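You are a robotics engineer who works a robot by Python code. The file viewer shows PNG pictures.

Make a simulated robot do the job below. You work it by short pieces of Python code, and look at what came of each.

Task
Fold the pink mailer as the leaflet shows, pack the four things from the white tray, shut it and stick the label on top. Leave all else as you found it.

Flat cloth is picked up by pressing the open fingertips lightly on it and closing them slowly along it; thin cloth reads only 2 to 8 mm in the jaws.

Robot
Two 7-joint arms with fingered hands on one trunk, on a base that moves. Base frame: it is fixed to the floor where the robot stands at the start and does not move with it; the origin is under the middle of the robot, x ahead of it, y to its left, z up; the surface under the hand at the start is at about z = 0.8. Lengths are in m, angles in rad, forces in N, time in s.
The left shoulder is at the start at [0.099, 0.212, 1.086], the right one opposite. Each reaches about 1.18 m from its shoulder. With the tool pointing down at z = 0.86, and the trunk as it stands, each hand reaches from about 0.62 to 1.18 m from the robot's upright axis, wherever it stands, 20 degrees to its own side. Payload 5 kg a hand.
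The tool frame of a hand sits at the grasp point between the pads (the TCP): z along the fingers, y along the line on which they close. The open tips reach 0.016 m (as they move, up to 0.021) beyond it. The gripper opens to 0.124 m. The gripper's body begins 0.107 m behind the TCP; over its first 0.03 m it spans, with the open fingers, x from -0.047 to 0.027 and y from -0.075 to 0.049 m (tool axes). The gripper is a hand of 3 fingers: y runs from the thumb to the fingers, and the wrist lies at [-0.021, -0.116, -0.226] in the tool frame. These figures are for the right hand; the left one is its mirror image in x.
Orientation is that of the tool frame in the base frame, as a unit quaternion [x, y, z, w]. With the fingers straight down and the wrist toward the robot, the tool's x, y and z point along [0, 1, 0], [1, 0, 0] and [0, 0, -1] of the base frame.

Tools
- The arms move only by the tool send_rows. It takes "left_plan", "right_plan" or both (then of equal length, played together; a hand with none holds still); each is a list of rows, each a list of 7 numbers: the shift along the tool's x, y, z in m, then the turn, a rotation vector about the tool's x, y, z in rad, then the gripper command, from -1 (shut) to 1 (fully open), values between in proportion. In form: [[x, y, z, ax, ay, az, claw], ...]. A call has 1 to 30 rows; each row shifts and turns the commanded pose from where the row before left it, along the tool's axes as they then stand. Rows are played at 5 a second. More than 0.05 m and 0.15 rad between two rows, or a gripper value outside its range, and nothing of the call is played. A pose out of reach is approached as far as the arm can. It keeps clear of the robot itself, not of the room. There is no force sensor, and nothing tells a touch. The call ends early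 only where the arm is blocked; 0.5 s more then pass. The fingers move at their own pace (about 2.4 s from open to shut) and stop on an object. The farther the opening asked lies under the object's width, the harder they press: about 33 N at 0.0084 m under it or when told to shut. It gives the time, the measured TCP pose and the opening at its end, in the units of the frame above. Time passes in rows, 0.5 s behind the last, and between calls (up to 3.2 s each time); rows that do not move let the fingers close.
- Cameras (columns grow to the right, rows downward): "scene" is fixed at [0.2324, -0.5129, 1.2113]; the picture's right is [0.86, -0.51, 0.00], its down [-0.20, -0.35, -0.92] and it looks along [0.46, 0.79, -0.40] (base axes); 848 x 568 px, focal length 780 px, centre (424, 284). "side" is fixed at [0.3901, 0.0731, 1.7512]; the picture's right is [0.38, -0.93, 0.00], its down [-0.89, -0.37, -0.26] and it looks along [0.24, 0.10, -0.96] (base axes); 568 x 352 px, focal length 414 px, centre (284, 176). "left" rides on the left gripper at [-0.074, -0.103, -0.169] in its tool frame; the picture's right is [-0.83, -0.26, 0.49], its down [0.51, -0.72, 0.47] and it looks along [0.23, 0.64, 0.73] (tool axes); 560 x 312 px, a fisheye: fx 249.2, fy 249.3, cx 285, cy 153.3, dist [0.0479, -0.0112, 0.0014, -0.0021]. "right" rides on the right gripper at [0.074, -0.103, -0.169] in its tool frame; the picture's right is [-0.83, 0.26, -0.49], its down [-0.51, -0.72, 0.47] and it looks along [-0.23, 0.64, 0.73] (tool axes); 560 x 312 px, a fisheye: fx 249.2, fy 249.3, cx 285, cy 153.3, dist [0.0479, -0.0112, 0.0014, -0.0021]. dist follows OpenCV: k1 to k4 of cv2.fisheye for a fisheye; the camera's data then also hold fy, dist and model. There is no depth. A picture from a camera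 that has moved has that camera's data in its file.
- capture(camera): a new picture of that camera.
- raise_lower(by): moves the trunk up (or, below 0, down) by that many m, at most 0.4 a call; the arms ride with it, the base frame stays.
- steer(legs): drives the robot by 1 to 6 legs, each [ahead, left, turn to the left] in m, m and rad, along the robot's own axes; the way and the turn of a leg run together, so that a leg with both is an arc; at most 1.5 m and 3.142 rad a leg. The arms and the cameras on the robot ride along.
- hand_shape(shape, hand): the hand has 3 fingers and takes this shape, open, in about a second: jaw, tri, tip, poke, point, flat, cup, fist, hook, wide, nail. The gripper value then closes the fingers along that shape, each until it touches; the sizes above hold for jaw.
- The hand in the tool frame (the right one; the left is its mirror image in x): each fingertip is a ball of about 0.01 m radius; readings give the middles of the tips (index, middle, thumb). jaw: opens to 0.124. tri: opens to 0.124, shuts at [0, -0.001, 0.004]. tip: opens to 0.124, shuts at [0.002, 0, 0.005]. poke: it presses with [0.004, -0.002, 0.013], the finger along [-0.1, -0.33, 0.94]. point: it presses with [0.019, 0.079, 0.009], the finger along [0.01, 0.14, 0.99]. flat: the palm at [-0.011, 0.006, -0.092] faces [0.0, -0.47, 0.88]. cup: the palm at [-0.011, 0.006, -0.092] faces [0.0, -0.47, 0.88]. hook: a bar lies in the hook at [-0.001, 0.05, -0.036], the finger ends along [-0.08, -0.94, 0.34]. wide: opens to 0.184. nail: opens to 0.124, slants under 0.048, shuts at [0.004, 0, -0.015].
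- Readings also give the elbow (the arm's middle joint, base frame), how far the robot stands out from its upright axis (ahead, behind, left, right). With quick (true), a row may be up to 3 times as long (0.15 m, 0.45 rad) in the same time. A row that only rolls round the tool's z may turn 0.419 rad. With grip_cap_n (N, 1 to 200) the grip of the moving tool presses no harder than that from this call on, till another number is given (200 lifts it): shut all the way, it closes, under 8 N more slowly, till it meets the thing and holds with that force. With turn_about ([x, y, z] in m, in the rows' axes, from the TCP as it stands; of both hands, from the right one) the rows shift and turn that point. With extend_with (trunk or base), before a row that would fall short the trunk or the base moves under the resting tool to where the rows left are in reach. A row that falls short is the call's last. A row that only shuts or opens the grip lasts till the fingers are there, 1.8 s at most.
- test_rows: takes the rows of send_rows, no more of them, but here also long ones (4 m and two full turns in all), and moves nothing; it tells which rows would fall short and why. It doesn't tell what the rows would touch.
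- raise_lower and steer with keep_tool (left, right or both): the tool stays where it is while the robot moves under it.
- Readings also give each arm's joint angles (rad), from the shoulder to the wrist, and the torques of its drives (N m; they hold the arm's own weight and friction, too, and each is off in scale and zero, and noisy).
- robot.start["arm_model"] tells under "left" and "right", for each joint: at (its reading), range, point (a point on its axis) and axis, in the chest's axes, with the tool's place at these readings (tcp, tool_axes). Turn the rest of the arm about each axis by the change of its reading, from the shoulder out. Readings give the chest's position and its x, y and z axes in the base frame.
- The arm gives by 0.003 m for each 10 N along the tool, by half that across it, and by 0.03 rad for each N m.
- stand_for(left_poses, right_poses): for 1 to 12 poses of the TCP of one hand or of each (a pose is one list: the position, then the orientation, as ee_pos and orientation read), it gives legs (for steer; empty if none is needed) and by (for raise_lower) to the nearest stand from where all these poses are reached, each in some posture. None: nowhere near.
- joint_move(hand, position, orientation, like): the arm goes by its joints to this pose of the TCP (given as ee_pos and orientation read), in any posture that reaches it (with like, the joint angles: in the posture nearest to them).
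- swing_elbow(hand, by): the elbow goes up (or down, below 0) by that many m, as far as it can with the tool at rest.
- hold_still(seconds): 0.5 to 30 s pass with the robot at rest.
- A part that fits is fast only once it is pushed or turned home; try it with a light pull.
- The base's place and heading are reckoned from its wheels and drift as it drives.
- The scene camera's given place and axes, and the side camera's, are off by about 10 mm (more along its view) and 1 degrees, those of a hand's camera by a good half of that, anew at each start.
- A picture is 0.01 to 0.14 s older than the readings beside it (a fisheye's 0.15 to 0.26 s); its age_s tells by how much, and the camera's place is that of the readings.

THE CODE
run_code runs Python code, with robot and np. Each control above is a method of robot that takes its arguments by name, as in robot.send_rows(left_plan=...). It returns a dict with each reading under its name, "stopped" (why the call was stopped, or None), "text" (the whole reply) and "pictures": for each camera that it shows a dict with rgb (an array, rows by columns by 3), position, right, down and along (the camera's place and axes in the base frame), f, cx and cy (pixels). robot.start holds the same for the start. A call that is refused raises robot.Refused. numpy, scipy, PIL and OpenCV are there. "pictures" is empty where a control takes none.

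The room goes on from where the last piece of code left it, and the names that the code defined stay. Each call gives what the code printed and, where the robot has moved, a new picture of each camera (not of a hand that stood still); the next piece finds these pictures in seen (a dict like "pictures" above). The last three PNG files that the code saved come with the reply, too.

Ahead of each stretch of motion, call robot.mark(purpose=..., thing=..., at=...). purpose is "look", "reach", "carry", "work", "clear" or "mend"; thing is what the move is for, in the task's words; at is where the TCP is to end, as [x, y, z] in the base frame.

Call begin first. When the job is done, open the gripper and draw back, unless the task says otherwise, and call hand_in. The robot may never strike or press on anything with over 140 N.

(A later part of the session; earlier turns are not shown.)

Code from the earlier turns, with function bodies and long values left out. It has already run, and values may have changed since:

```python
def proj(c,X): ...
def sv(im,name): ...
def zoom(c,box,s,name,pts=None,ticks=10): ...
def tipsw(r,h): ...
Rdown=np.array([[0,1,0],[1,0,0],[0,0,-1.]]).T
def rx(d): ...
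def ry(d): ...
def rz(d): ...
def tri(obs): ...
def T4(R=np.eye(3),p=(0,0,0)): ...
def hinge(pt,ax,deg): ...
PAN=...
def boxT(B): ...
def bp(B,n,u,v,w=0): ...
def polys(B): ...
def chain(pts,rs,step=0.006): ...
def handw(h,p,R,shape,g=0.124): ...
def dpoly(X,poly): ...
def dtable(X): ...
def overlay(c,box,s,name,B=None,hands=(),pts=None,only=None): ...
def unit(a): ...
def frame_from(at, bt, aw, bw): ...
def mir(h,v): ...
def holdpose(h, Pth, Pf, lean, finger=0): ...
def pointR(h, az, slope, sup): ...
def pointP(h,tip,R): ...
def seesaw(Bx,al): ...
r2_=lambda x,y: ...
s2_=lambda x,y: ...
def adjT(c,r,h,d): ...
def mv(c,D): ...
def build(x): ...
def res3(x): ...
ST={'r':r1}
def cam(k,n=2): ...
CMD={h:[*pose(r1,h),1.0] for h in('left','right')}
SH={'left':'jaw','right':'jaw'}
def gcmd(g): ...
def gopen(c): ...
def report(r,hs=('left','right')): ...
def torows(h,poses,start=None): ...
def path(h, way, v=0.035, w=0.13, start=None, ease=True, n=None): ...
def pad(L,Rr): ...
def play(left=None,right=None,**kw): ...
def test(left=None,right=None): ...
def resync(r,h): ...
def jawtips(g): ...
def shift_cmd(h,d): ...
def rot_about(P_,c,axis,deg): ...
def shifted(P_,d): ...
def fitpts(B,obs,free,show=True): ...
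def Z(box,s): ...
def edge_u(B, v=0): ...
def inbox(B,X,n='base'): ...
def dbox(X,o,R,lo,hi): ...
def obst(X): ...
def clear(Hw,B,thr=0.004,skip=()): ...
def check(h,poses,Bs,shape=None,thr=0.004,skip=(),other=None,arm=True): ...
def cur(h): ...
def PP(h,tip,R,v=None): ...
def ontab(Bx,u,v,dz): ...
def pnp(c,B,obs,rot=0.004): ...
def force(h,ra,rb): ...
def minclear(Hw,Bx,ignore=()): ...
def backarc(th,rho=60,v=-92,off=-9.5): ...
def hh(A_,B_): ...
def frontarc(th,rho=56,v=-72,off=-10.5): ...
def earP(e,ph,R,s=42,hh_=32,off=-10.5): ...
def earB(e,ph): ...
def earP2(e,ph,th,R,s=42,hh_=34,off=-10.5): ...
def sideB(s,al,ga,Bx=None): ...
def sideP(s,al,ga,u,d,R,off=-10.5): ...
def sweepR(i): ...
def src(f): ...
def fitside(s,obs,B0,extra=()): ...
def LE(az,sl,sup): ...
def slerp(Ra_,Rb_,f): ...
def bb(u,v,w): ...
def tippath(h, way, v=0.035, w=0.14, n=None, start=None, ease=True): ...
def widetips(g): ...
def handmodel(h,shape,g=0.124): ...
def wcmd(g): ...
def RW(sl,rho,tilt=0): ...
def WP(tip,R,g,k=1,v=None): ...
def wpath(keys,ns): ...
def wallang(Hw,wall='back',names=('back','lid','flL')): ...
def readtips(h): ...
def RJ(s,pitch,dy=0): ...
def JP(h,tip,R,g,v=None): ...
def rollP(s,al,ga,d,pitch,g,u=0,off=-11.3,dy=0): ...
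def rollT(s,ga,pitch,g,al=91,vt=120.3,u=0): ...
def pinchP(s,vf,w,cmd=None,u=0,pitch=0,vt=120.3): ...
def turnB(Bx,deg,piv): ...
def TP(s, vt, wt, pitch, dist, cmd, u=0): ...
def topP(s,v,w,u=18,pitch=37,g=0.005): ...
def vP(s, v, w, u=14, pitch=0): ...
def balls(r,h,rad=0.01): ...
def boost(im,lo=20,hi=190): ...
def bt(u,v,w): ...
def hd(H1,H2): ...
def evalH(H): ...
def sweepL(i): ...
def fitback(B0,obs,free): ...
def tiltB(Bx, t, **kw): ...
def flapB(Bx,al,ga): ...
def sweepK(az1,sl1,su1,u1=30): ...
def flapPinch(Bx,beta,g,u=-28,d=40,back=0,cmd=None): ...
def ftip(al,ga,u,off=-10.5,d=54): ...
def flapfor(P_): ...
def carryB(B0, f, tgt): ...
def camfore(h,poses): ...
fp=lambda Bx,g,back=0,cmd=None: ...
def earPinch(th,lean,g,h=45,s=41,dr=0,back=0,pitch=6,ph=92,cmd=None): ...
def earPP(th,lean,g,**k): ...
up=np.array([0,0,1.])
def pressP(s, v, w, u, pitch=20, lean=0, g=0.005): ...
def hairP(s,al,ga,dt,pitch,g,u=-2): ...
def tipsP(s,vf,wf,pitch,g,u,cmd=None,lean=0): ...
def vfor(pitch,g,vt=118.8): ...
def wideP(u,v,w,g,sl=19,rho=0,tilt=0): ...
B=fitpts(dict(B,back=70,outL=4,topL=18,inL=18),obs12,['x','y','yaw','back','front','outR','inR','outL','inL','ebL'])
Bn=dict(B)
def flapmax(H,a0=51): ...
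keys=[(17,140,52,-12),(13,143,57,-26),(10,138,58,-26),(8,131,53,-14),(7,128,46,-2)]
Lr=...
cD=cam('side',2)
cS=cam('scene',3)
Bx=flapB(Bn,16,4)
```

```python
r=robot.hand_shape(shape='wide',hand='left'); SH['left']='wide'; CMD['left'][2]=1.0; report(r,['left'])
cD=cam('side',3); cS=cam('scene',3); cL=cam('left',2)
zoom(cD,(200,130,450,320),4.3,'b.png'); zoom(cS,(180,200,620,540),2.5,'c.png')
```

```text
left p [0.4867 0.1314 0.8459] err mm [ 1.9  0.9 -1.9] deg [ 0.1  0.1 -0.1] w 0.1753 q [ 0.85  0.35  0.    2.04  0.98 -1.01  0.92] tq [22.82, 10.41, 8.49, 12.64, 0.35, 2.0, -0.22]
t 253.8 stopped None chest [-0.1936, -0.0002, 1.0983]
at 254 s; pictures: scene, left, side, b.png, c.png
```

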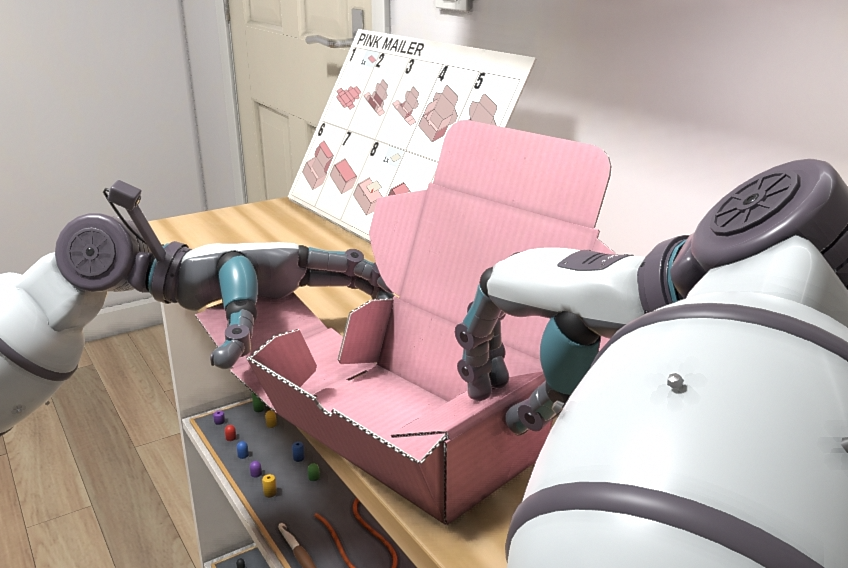

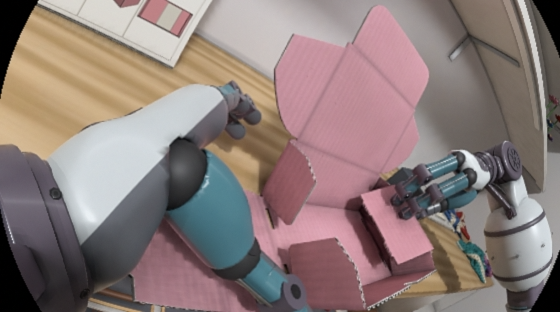

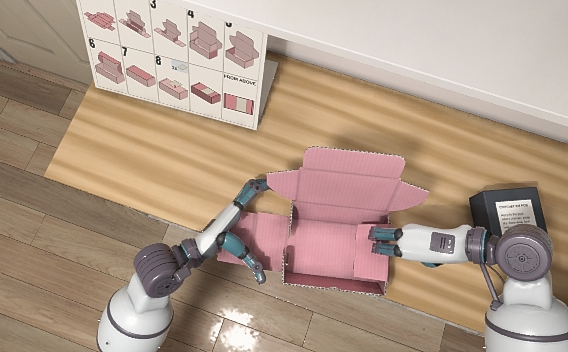

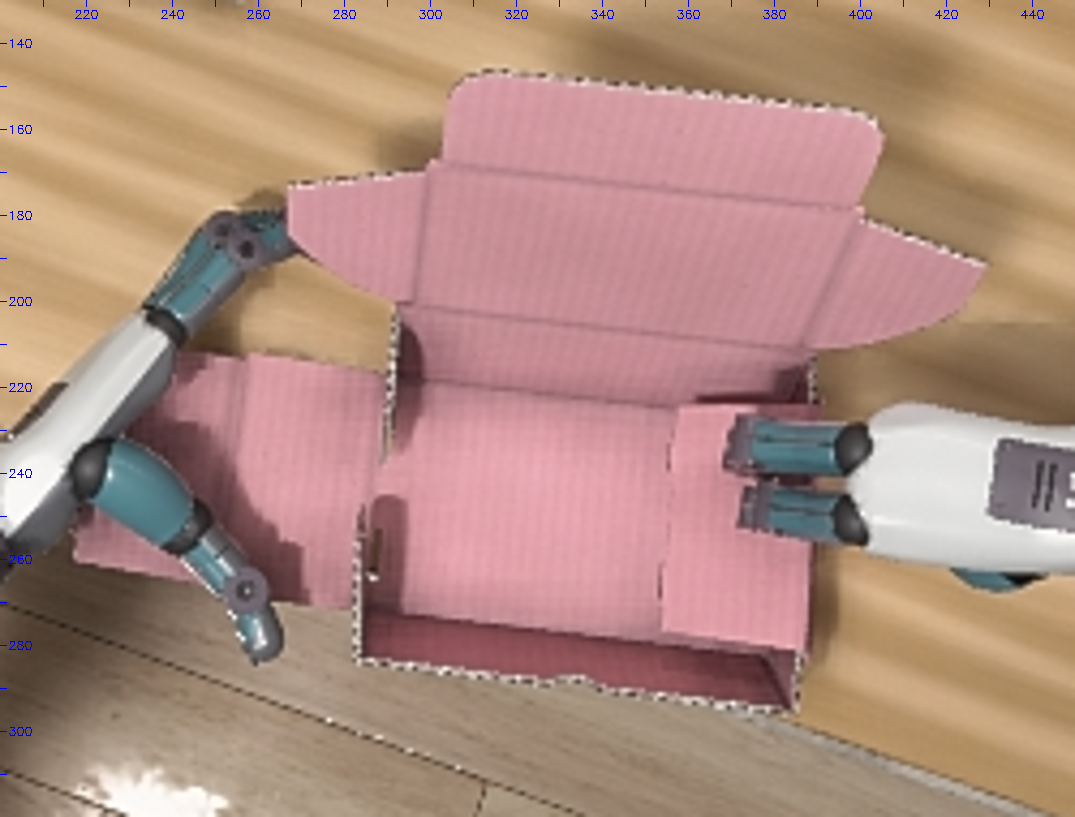

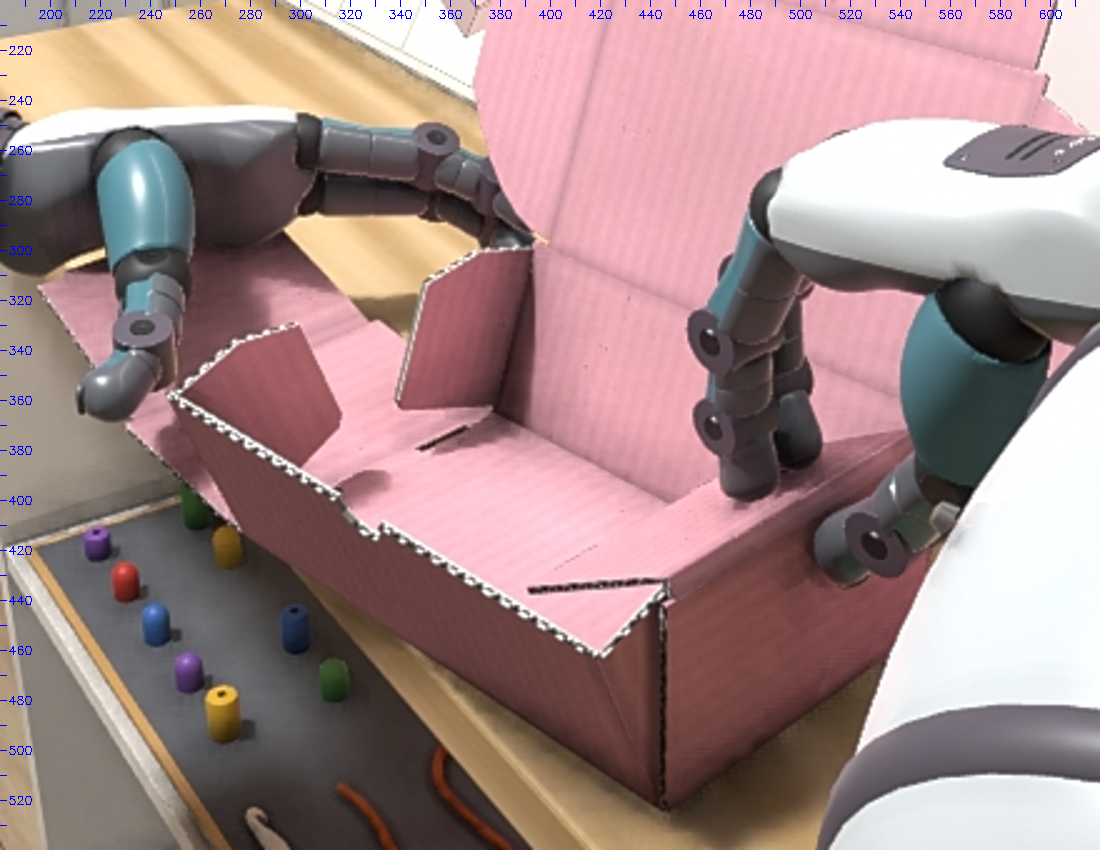

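```python
zb=Z((200,130),4.3); zs=Z((180,200),2.5)
obs13=[(cD,'flL',(224,160.5),zb(288,186)),(cD,'flR',(224,-160.5),zb(987,266)),(cD,'lid',(253.5,-96.7),zb(861,207)),(cD,'lid',(253.5,96.7),zb(430,161)),(cD,'front',(-134.5,105),zb(357,660)),(cD,'front',(-134.5,-105),zb(794,711)),(cD,'inR',(-55.5,-258.5),zb(662,628)),
(cS,'front',(-134.5,105),zs(170,397)),(cS,'front',(-134.5,-105),zs(603,655)),(cS,'outR',(-63,-108.5),zs(665,808)),(cS,'outR',(-63,-182),zs(668,602)),(cS,'inR',(-55.5,-258.5),zs(529,591)),(cS,'base',(32.3,102),zs(443,438)),(cS,'ebL',(64,105),zs(493,406)),(cS,'back',(134.7,105),zs(532,247)),(cS,'lid',(253.5,-96.7),zs(1048,75))]
B=fitpts(B,obs13,['x','y','yaw','back','front','outR','inR'])
r=ST['r']; print(np.round(inbox(B,tipsw(r,'left')),1),np.round(inbox(B,tipsw(r,'right')),1))
B0=dict(B); B1=turnB(B,9.5-B['yaw'],(10,-112))
def wP(Bx,u,v,w,g,rho=0,tilt=0):
    return (bp(Bx,'base',u,v,w),rz(Bx['yaw'])@ry(rho)@rx(-71)@Rdown@rx(tilt),wcmd(g))
Lw=path('left',[wP(B0,3,112,43,0.184)+(0.01,),wP(B0,2,92,39,0.184)+(0.011,)],ease=False)
for f,g in zip((0.0,0.1,0.3,0.55,0.8,1.0,1.0,1.0),(0.174,0.164,0.154,0.145,0.137,0.131,0.128,0.128)):
    Bx=turnB(B0,(9.5-B0['yaw'])*f,(10,-112)); Lw.append(wP(Bx,0,np.interp(g,[0.128,0.184],[96,92]),39,g))
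for P_ in Lw[:4]: print(clear(handw('left',P_[0],P_[1],'wide'),B0,0.006,skip=('outL','topL','inL')))
print(np.round(inbox(B1,Lw[-1][0]+(widetips(0.128)*[-1,1,1])@Lw[-1][1].T),1))
B=B1
Pr=tuple(CMD['right']); Rr=[Pr]*(len(Lw)-9)+[(Pr[0]+up*0.004,Pr[1],Pr[2]),(Pr[0]+up*0.007,Pr[1],Pr[2])]
robot.mark(purpose='work',thing='front and back walls of the pink mailer (hold them upright)',at=Lw[-1][0].tolist())
r=play(left=Lw,right=Rr); print(np.round(inbox(B,tipsw(r,'left')),1),np.round(inbox(B,tipsw(r,'right')),1))
cD=cam('side',3); cS=cam('scene',3); cR=cam('right',3); cL=cam('left',3)
Bx=dict(B,front=90,back=90)
overlay(cD,(230,160,450,320),4.8,'b.png',Bx); overlay(cS,(260,260,620,540),3,'c.png',Bx,only=('outR','topR','inR','front','back'))
```

```text
{'x': 0.5038, 'y': 0.0011, 'yaw': 15.6, 'back': 69.6, 'front': 69.0, 'outR': 91.5, 'inR': 82.0} res [0.2 1.4 0.5 0.2 0.3 1.4 0.3 1.7 0.8 2.1 1.1 0.6 1.  0.2 2.8 0.9]
[[116.9 139.3  59.9]
 [115.  143.4  36.3]
 [-81.1 151.   46. ]] [[   2.1  -81.4   77.7]
 [  25.2  -79.6   77.8]
 [   6.2 -117.8   65. ]]
{}
{}
{}
{}
[[ 73.4  90.2  46.5]
 [ 73.9  97.6  22.6]
 [-74.6  94.9  38.6]]
left p [0.4994 0.1036 0.8396] err mm [ 0.1  4.2 -1.2] deg [ 0.1 -0.1 -0. ] w 0.1193 q [ 0.9   0.33 -0.05  1.97  1.01 -1.02  0.88] tq [21.88, 5.19, 2.14, 12.38, 0.92, 0.82, -0.29]
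right p [ 0.5394 -0.0978  0.8806] err mm [ 2.  -3.3  0.7] deg [-0.4 -0.2 -0.1] w 0.0242 q [ 1.74  0.59 -0.82  1.33  1.98 -1.47 -1.11] tq [62.84, 0.49, 14.92, 11.78, 1.85, 0.91, 0.02]
t 257.5 stopped None chest [-0.1939, -0.0006, 1.0972]
[[ 64.5  92.7  45.3]
 [ 62.3 100.3  21.1]
 [-73.3  98.4  37.3]] [[  -1.   -84.6   81.4]
 [  22.   -84.8   81.8]
 [   8.  -129.5   65.3]]
at 258 s; pictures: scene, right, left, side, b.png, c.png
```

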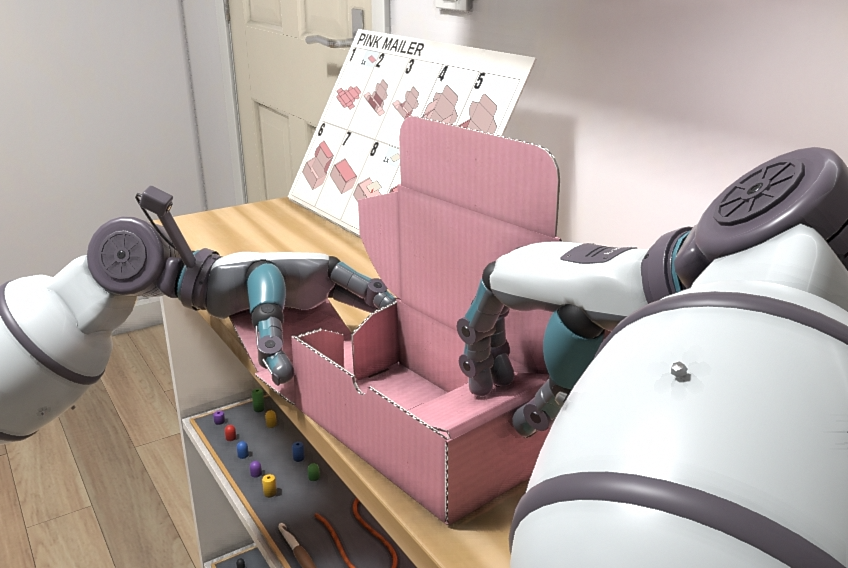

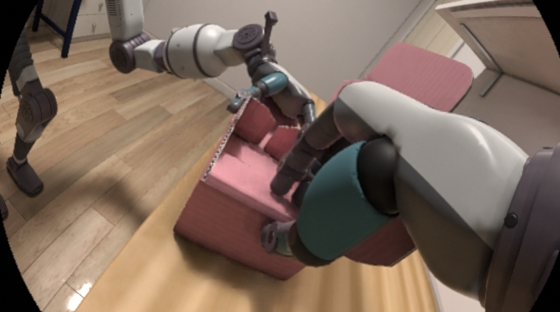

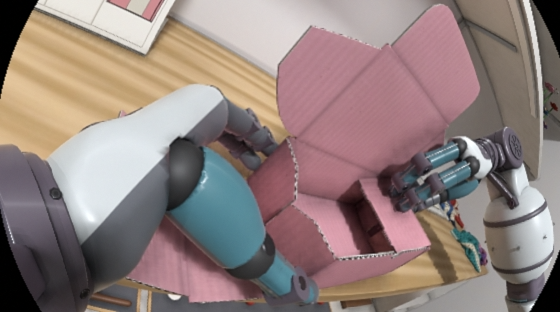

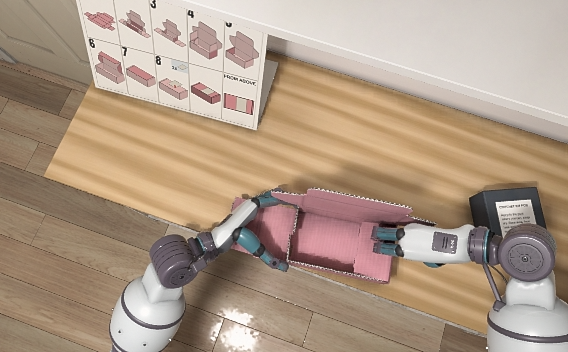

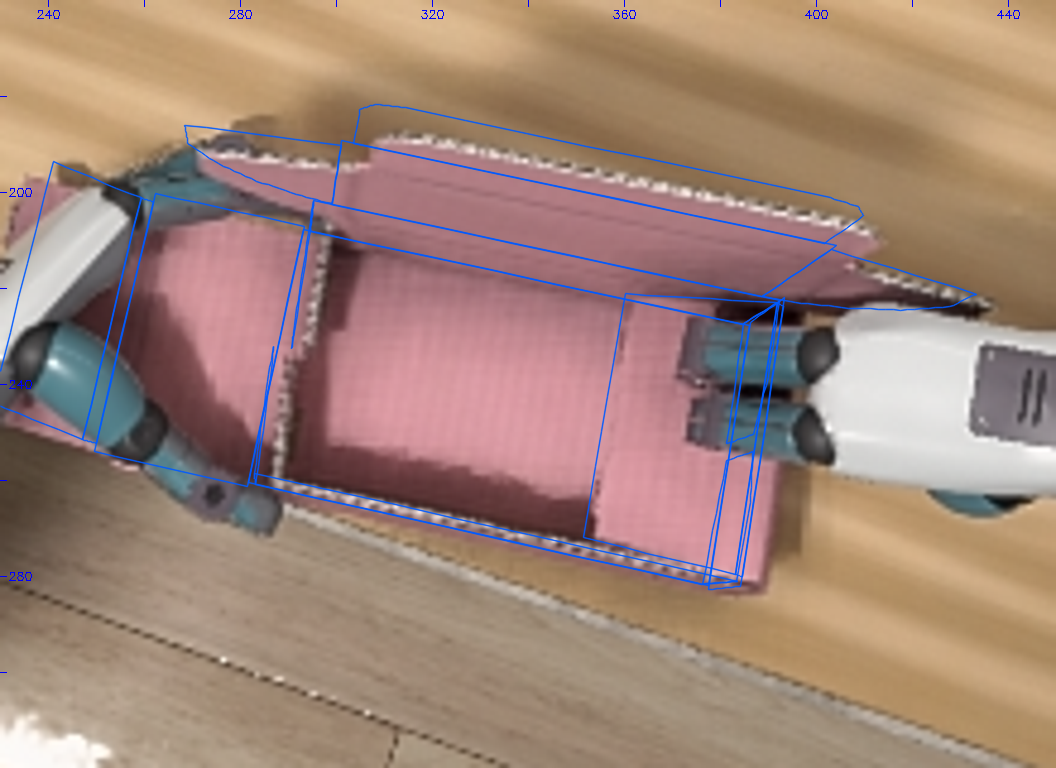

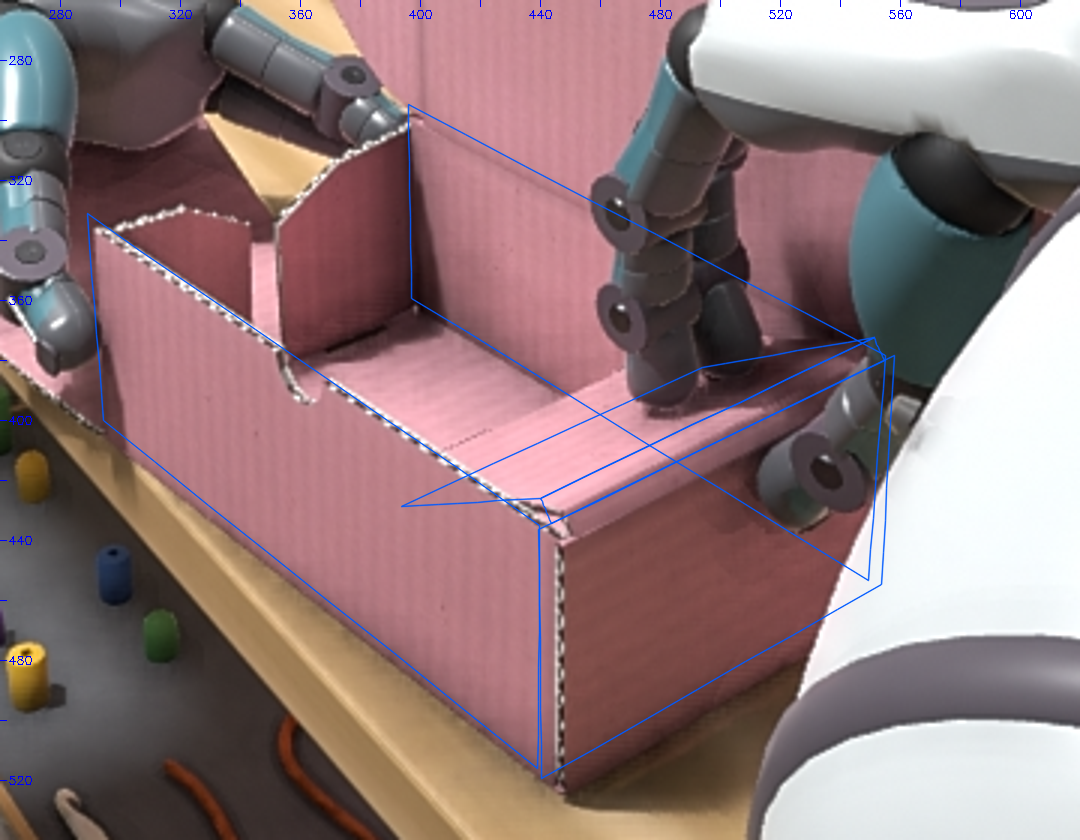

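```python
zb=Z((230,160),4.8); zs=Z((260,260),3)
obs14=[(cD,'flL',(224,160.5),zb(198,152)),(cD,'flR',(224,-160.5),zb(993,303)),(cD,'front',(-134.5,105),zb(278,483)),(cD,'back',(134.7,105),zb(328,226)),(cD,'inR',(-55.5,-258.5),zb(594,540)),(cD,'outR',(-63,-182),zb(764,592)),
(cS,'front',(-134.5,105),zs(96,231)),(cS,'outR',(-63,-108.5),zs(562,796)),(cS,'outR',(-63,-182),zs(562,545)),(cS,'base',(32.3,102),zs(356,339)),(cS,'base',(61.3,105),zs(416,307)),(cS,'back',(134.7,105),zs(412,121)),(cS,'base',(-61.3,105),zs(107,433)),(cS,'inR',(-59,-188.5),zs(563,515))]
B=fitpts(dict(B,front=91,back=91),obs14,['x','y','yaw','back','front','outR','topR','inR'])
r=ST['r']; print(np.round(inbox(B,tipsw(r,'left')),1),np.round(inbox(B,tipsw(r,'right')),1), r['left_fingertips'], r['right_fingertips'])
overlay(cR,(150,130,330,290),6,'a.png',B,only=('outR','topR','inR','front')); overlay(cL,(330,160,450,270),9,'b.png',B,only=('outR','topR','inR','front'))
```

```text
{'x': 0.5147, 'y': -0.0038, 'yaw': 10.3, 'back': 91.6, 'front': 90.7, 'outR': 91.7, 'topR': 37.4, 'inR': 70.3} res [0.6 1.  0.9 2.2 0.2 0.6 1.5 1.2 0.6 0.7 0.7 2.  1.3 0.1]
[[ 67.8 100.   45.3]
 [ 65.8 107.7  21.1]
 [-69.9 107.8  37.3]] [[  -0.2  -76.3   81.4]
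 [  22.8  -76.8   81.8]
 [   8.1 -121.3   65.3]] [[-0.0094, 0.0637, 0.0046], [0.016, 0.0615, 0.0053], [-0.0003, -0.0741, 0.0018]] [[0.0082, 0.02, 0.0047], [-0.0148, 0.0202, 0.0044], [-0.0012, -0.0276, 0.0041]]
at 258 s; pictures: a.png, b.png
```

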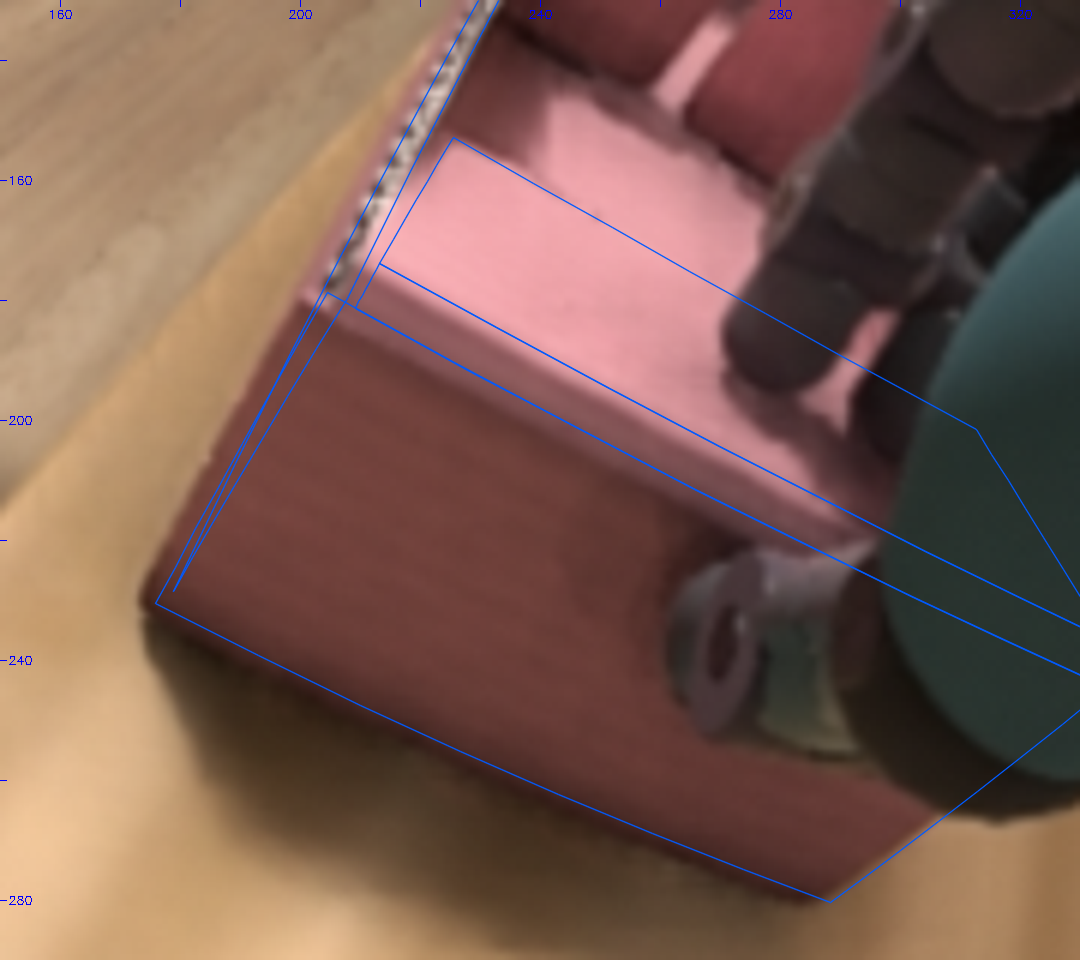

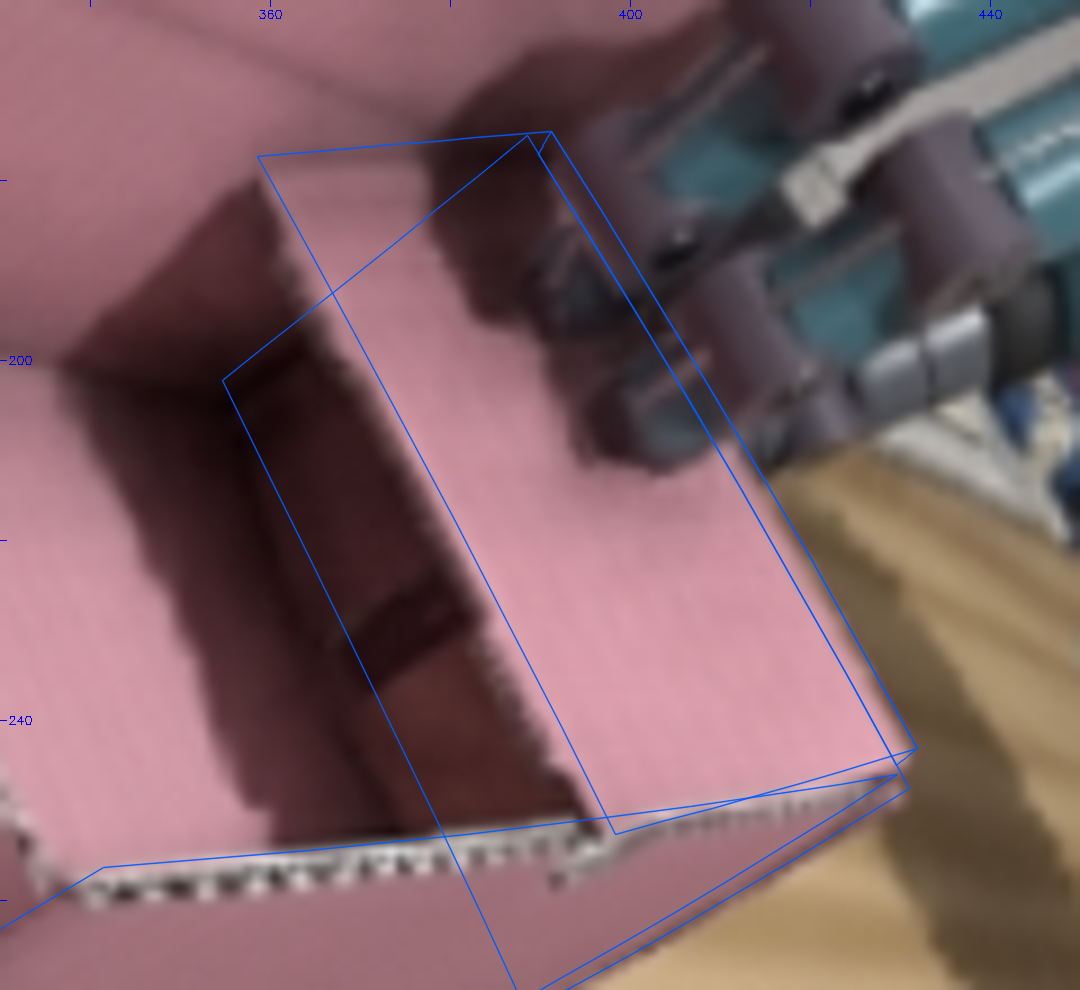

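```python
Pl=tuple(CMD['left']); vv=unit(bb(0,100,0)-bb(0,0,0)); uu=unit(bb(100,0,0)-bb(0,0,0))
Lw=[(Pl[0],Pl[1],wcmd(0.142)),(Pl[0]-vv*0.003,Pl[1],wcmd(0.144)),(Pl[0]-vv*0.008,Pl[1],wcmd(0.144)),(Pl[0]-vv*0.010,Pl[1],wcmd(0.140)),(Pl[0]-vv*0.010,Pl[1],wcmd(0.1345))]
r=play(left=Lw); report(r,['right']); print(np.round(inbox(B,tipsw(r,'left')),1),np.round(inbox(B,tipsw(r,'right')),1),r['right_fingertips'])
cD=cam('side',3); cS=cam('scene',3); cR=cam('right',3); cL=cam('left',3)
overlay(cD,(230,160,450,320),4.8,'b.png',B); overlay(cS,(260,260,620,540),3,'c.png',B,only=('outR','topR','inR','front','back'))
```

```text
left p [0.5003 0.0957 0.843 ] err mm [-0.8  6.2  2.2] deg [ 1.9  0.9 -0.2] w 0.1373 q [ 0.92  0.34 -0.07  1.98  0.98 -1.05  0.91] tq [21.87, 4.26, 0.65, 9.56, 0.35, 1.65, -0.14]
t 260.5 stopped None chest [-0.1939, -0.0, 1.0984]
right p [ 0.5369 -0.0973  0.8828] err mm [-0.5 -2.8  2.9] deg [-0.4 -0.3 -0.2] w 0.0229 q [ 1.74  0.59 -0.82  1.33  1.98 -1.48 -1.11] tq [60.75, -0.87, 14.25, 11.34, 1.88, 0.81, 0.1]
t 260.5 stopped None chest [-0.1939, -0.0, 1.0984]
[[ 76.8  94.3  47.6]
 [ 79.2 103.2  25.5]
 [-73.  102.7  42.3]] [[  -2.6  -75.4   83.6]
 [  21.2  -76.8   84.6]
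 [   5.  -115.5   70.9]] [[0.0082, 0.02, 0.0047], [-0.0156, 0.0195, 0.0035], [-0.0003, -0.0219, 0.0026]]
at 261 s; pictures: scene, left, side, b.png, c.png
```

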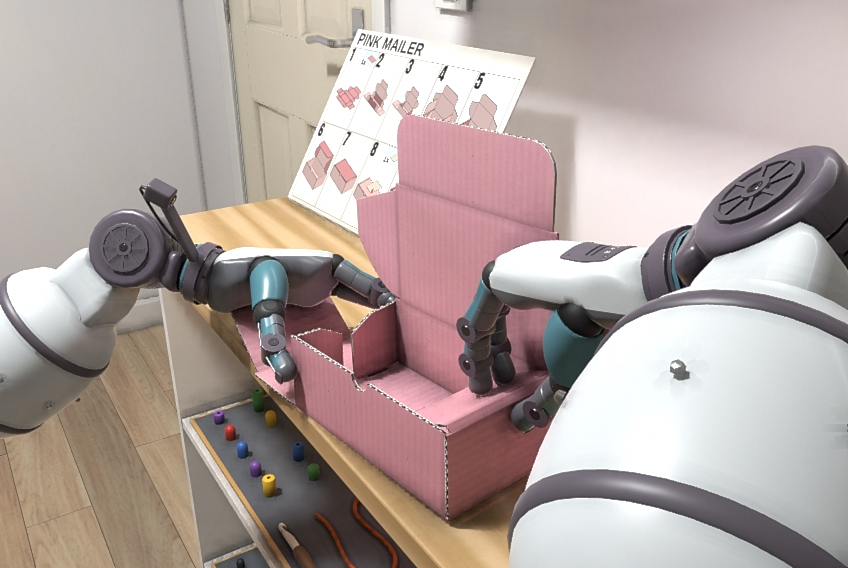

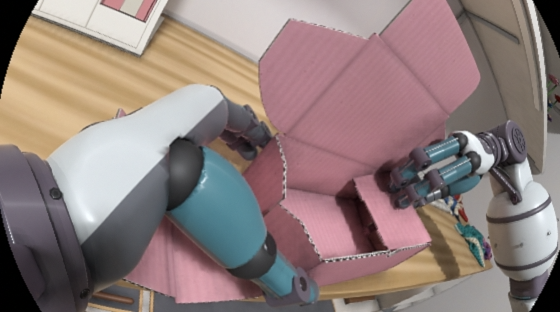

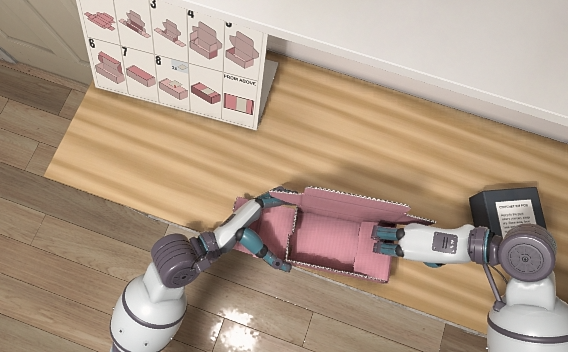

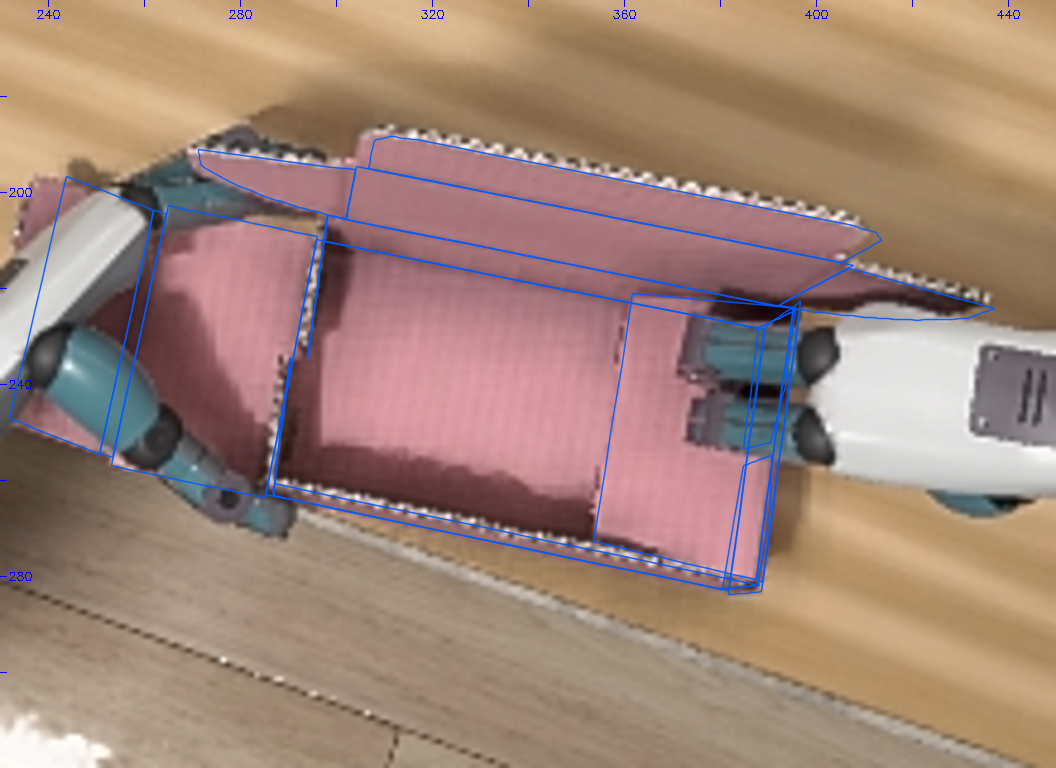

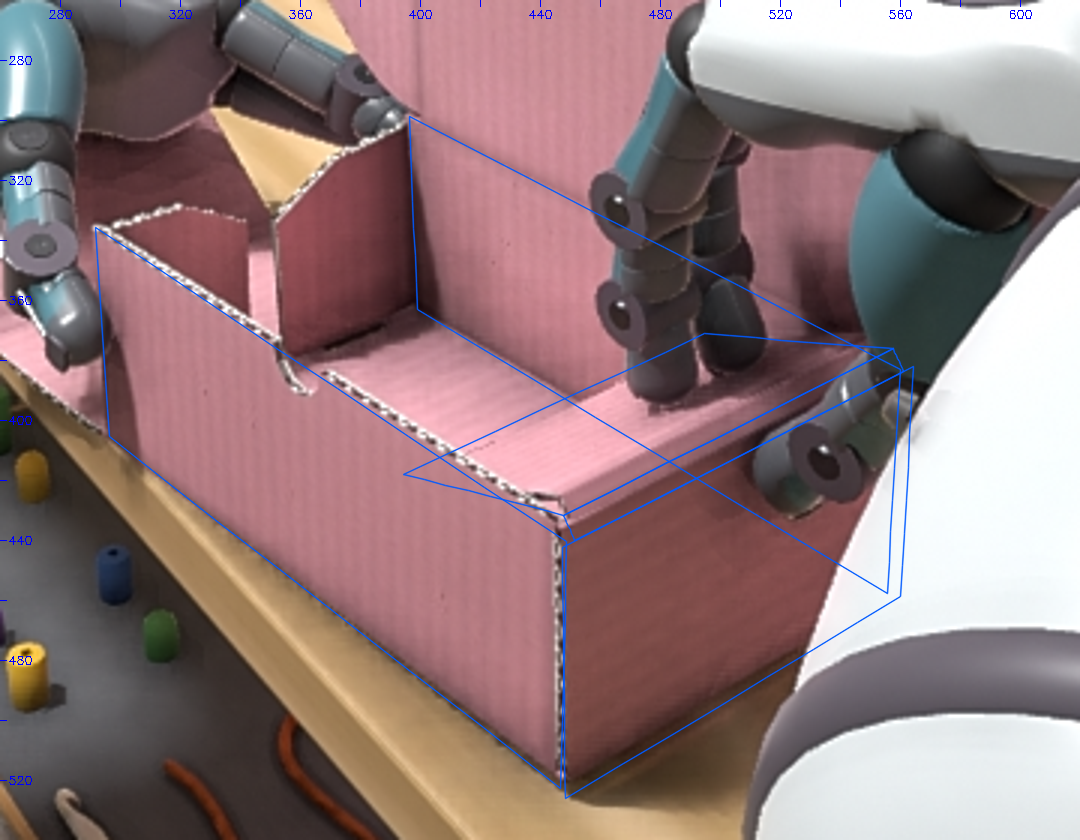

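```python
Pl=tuple(CMD['left']); c=Pl[0]
Lw=[rot_about((Pl[0]+vv*0.002*f,Pl[1],wcmd(g)),c,uu,7.5*f) for f,g in ((0.4,0.142),(0.8,0.142),(1.0,0.139),(1.0,0.136))]
print(np.round(Lw[-1][1][:,2],3),np.round(Pl[1][:,2],3))
r=play(left=Lw); report(r,['right']); print(np.round(inbox(B,tipsw(r,'left')),1),np.round(inbox(B,tipsw(r,'right')),1),r['right_fingertips'])
cD=cam('side',3); cS=cam('scene',3); cR=cam('right',3); cL=cam('left',3)
overlay(cD,(230,160,450,320),4.8,'b.png',B); overlay(cS,(220,260,620,540),2.7,'c.png',B,only=('outR','topR','inR','front','back'))
```

```text
[ 0.147 -0.883 -0.446] [ 0.156 -0.933 -0.326]
left p [0.5015 0.0939 0.8421] err mm [0.8 2.4 1. ] deg [0.1 0.  0.1] w 0.1372 q [ 0.95  0.36 -0.1   2.    0.91 -1.11  0.93] tq [24.75, 7.58, 6.38, 11.24, 0.43, 1.89, -0.26]
t 262.8 stopped None chest [-0.1923, 0.0, 1.098]
right p [ 0.5392 -0.096   0.8804] err mm [ 1.8 -1.5  0.5] deg [-0.2 -0.3 -0.2] w 0.0219 q [ 1.74  0.59 -0.82  1.33  1.98 -1.47 -1.11] tq [63.74, 1.72, 16.54, 10.95, 1.72, 0.93, 0.11]
t 262.8 stopped None chest [-0.1923, 0.0, 1.098]
[[ 76.1  92.1  46.7]
 [ 77.7 103.   26.5]
 [-65.4  98.6  38.7]] [[  -0.1  -74.5   81.3]
 [  23.6  -74.7   81.5]
 [   8.  -114.2   68.5]] [[0.0082, 0.02, 0.0047], [-0.0155, 0.0204, 0.0047], [-0.0008, -0.0215, 0.0027]]
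at 263 s; pictures: scene, left, side, b.png, c.png
```

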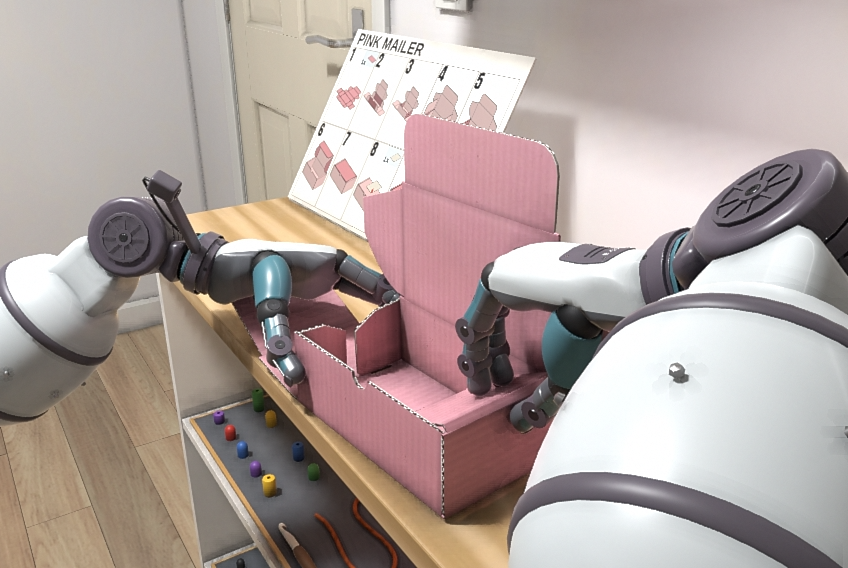

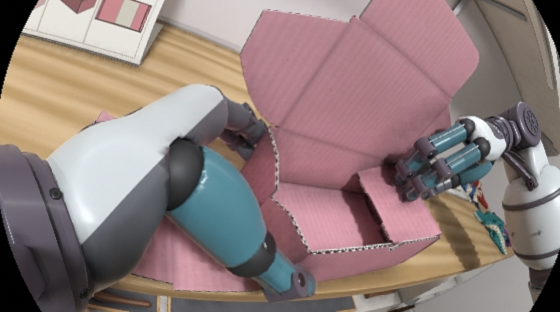

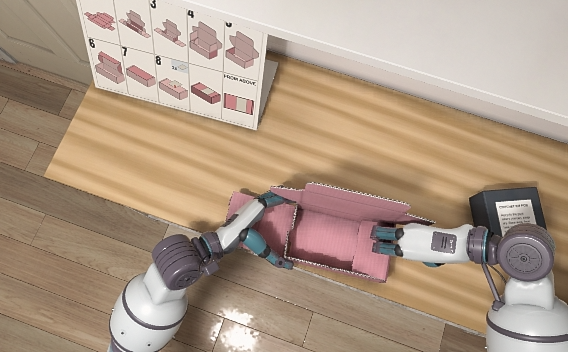

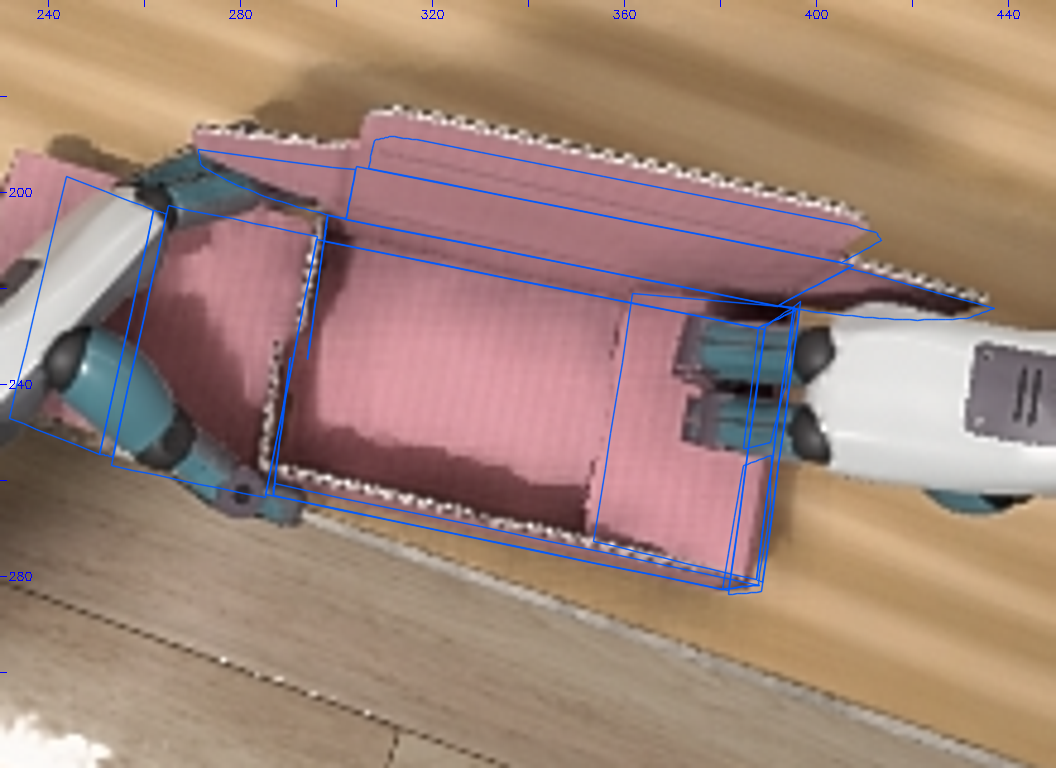

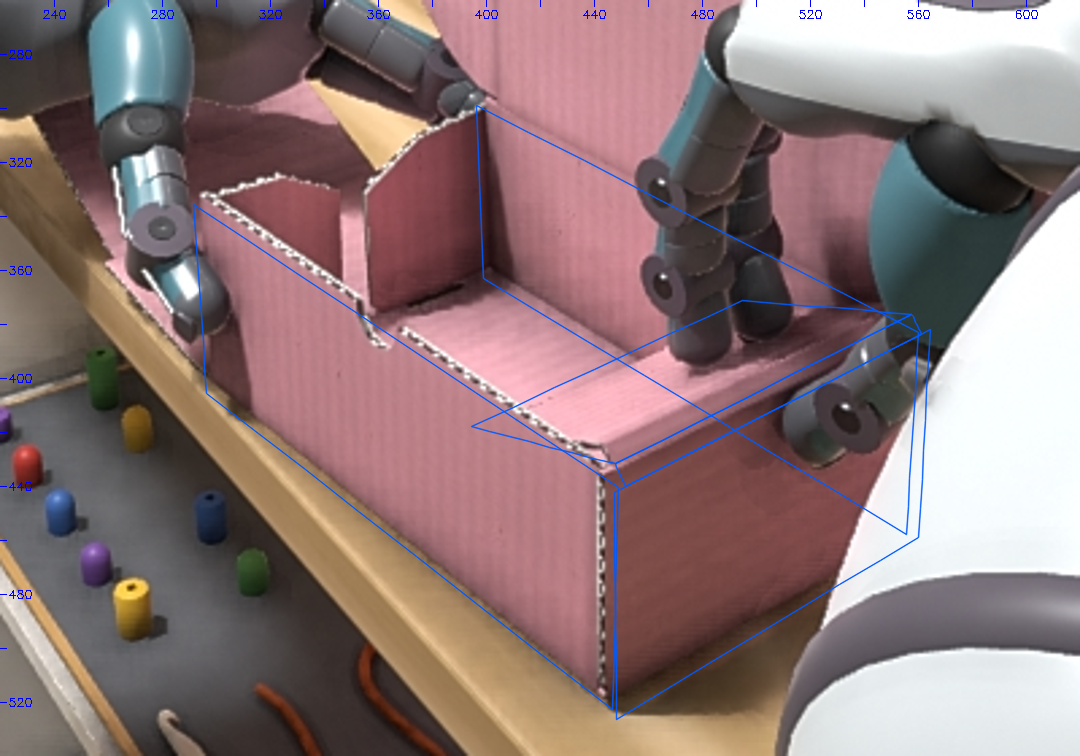

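```python
cs=cam('scene',3); cd=cam('side',3); cl=cam('left',3); cr=cam('right',3)
print(proj(cs,bb(0,0,40)),proj(cd,bb(0,0,40)))
overlay(cs,(200,200,620,500),3,'a.png',B)
zoom(cs,(200,200,620,500),3,'b.png')
im1=overlay(cr,(0,0,560,312),2,None,None); im2=overlay(cl,(0,0,560,312),2,None,None)
sv(np.vstack([im1,im2]),'c.png')
```

```text
[[418.8869 391.414 ]] [[340.0526 243.74  ]]
at 263 s; pictures: a.png, b.png, c.png
```

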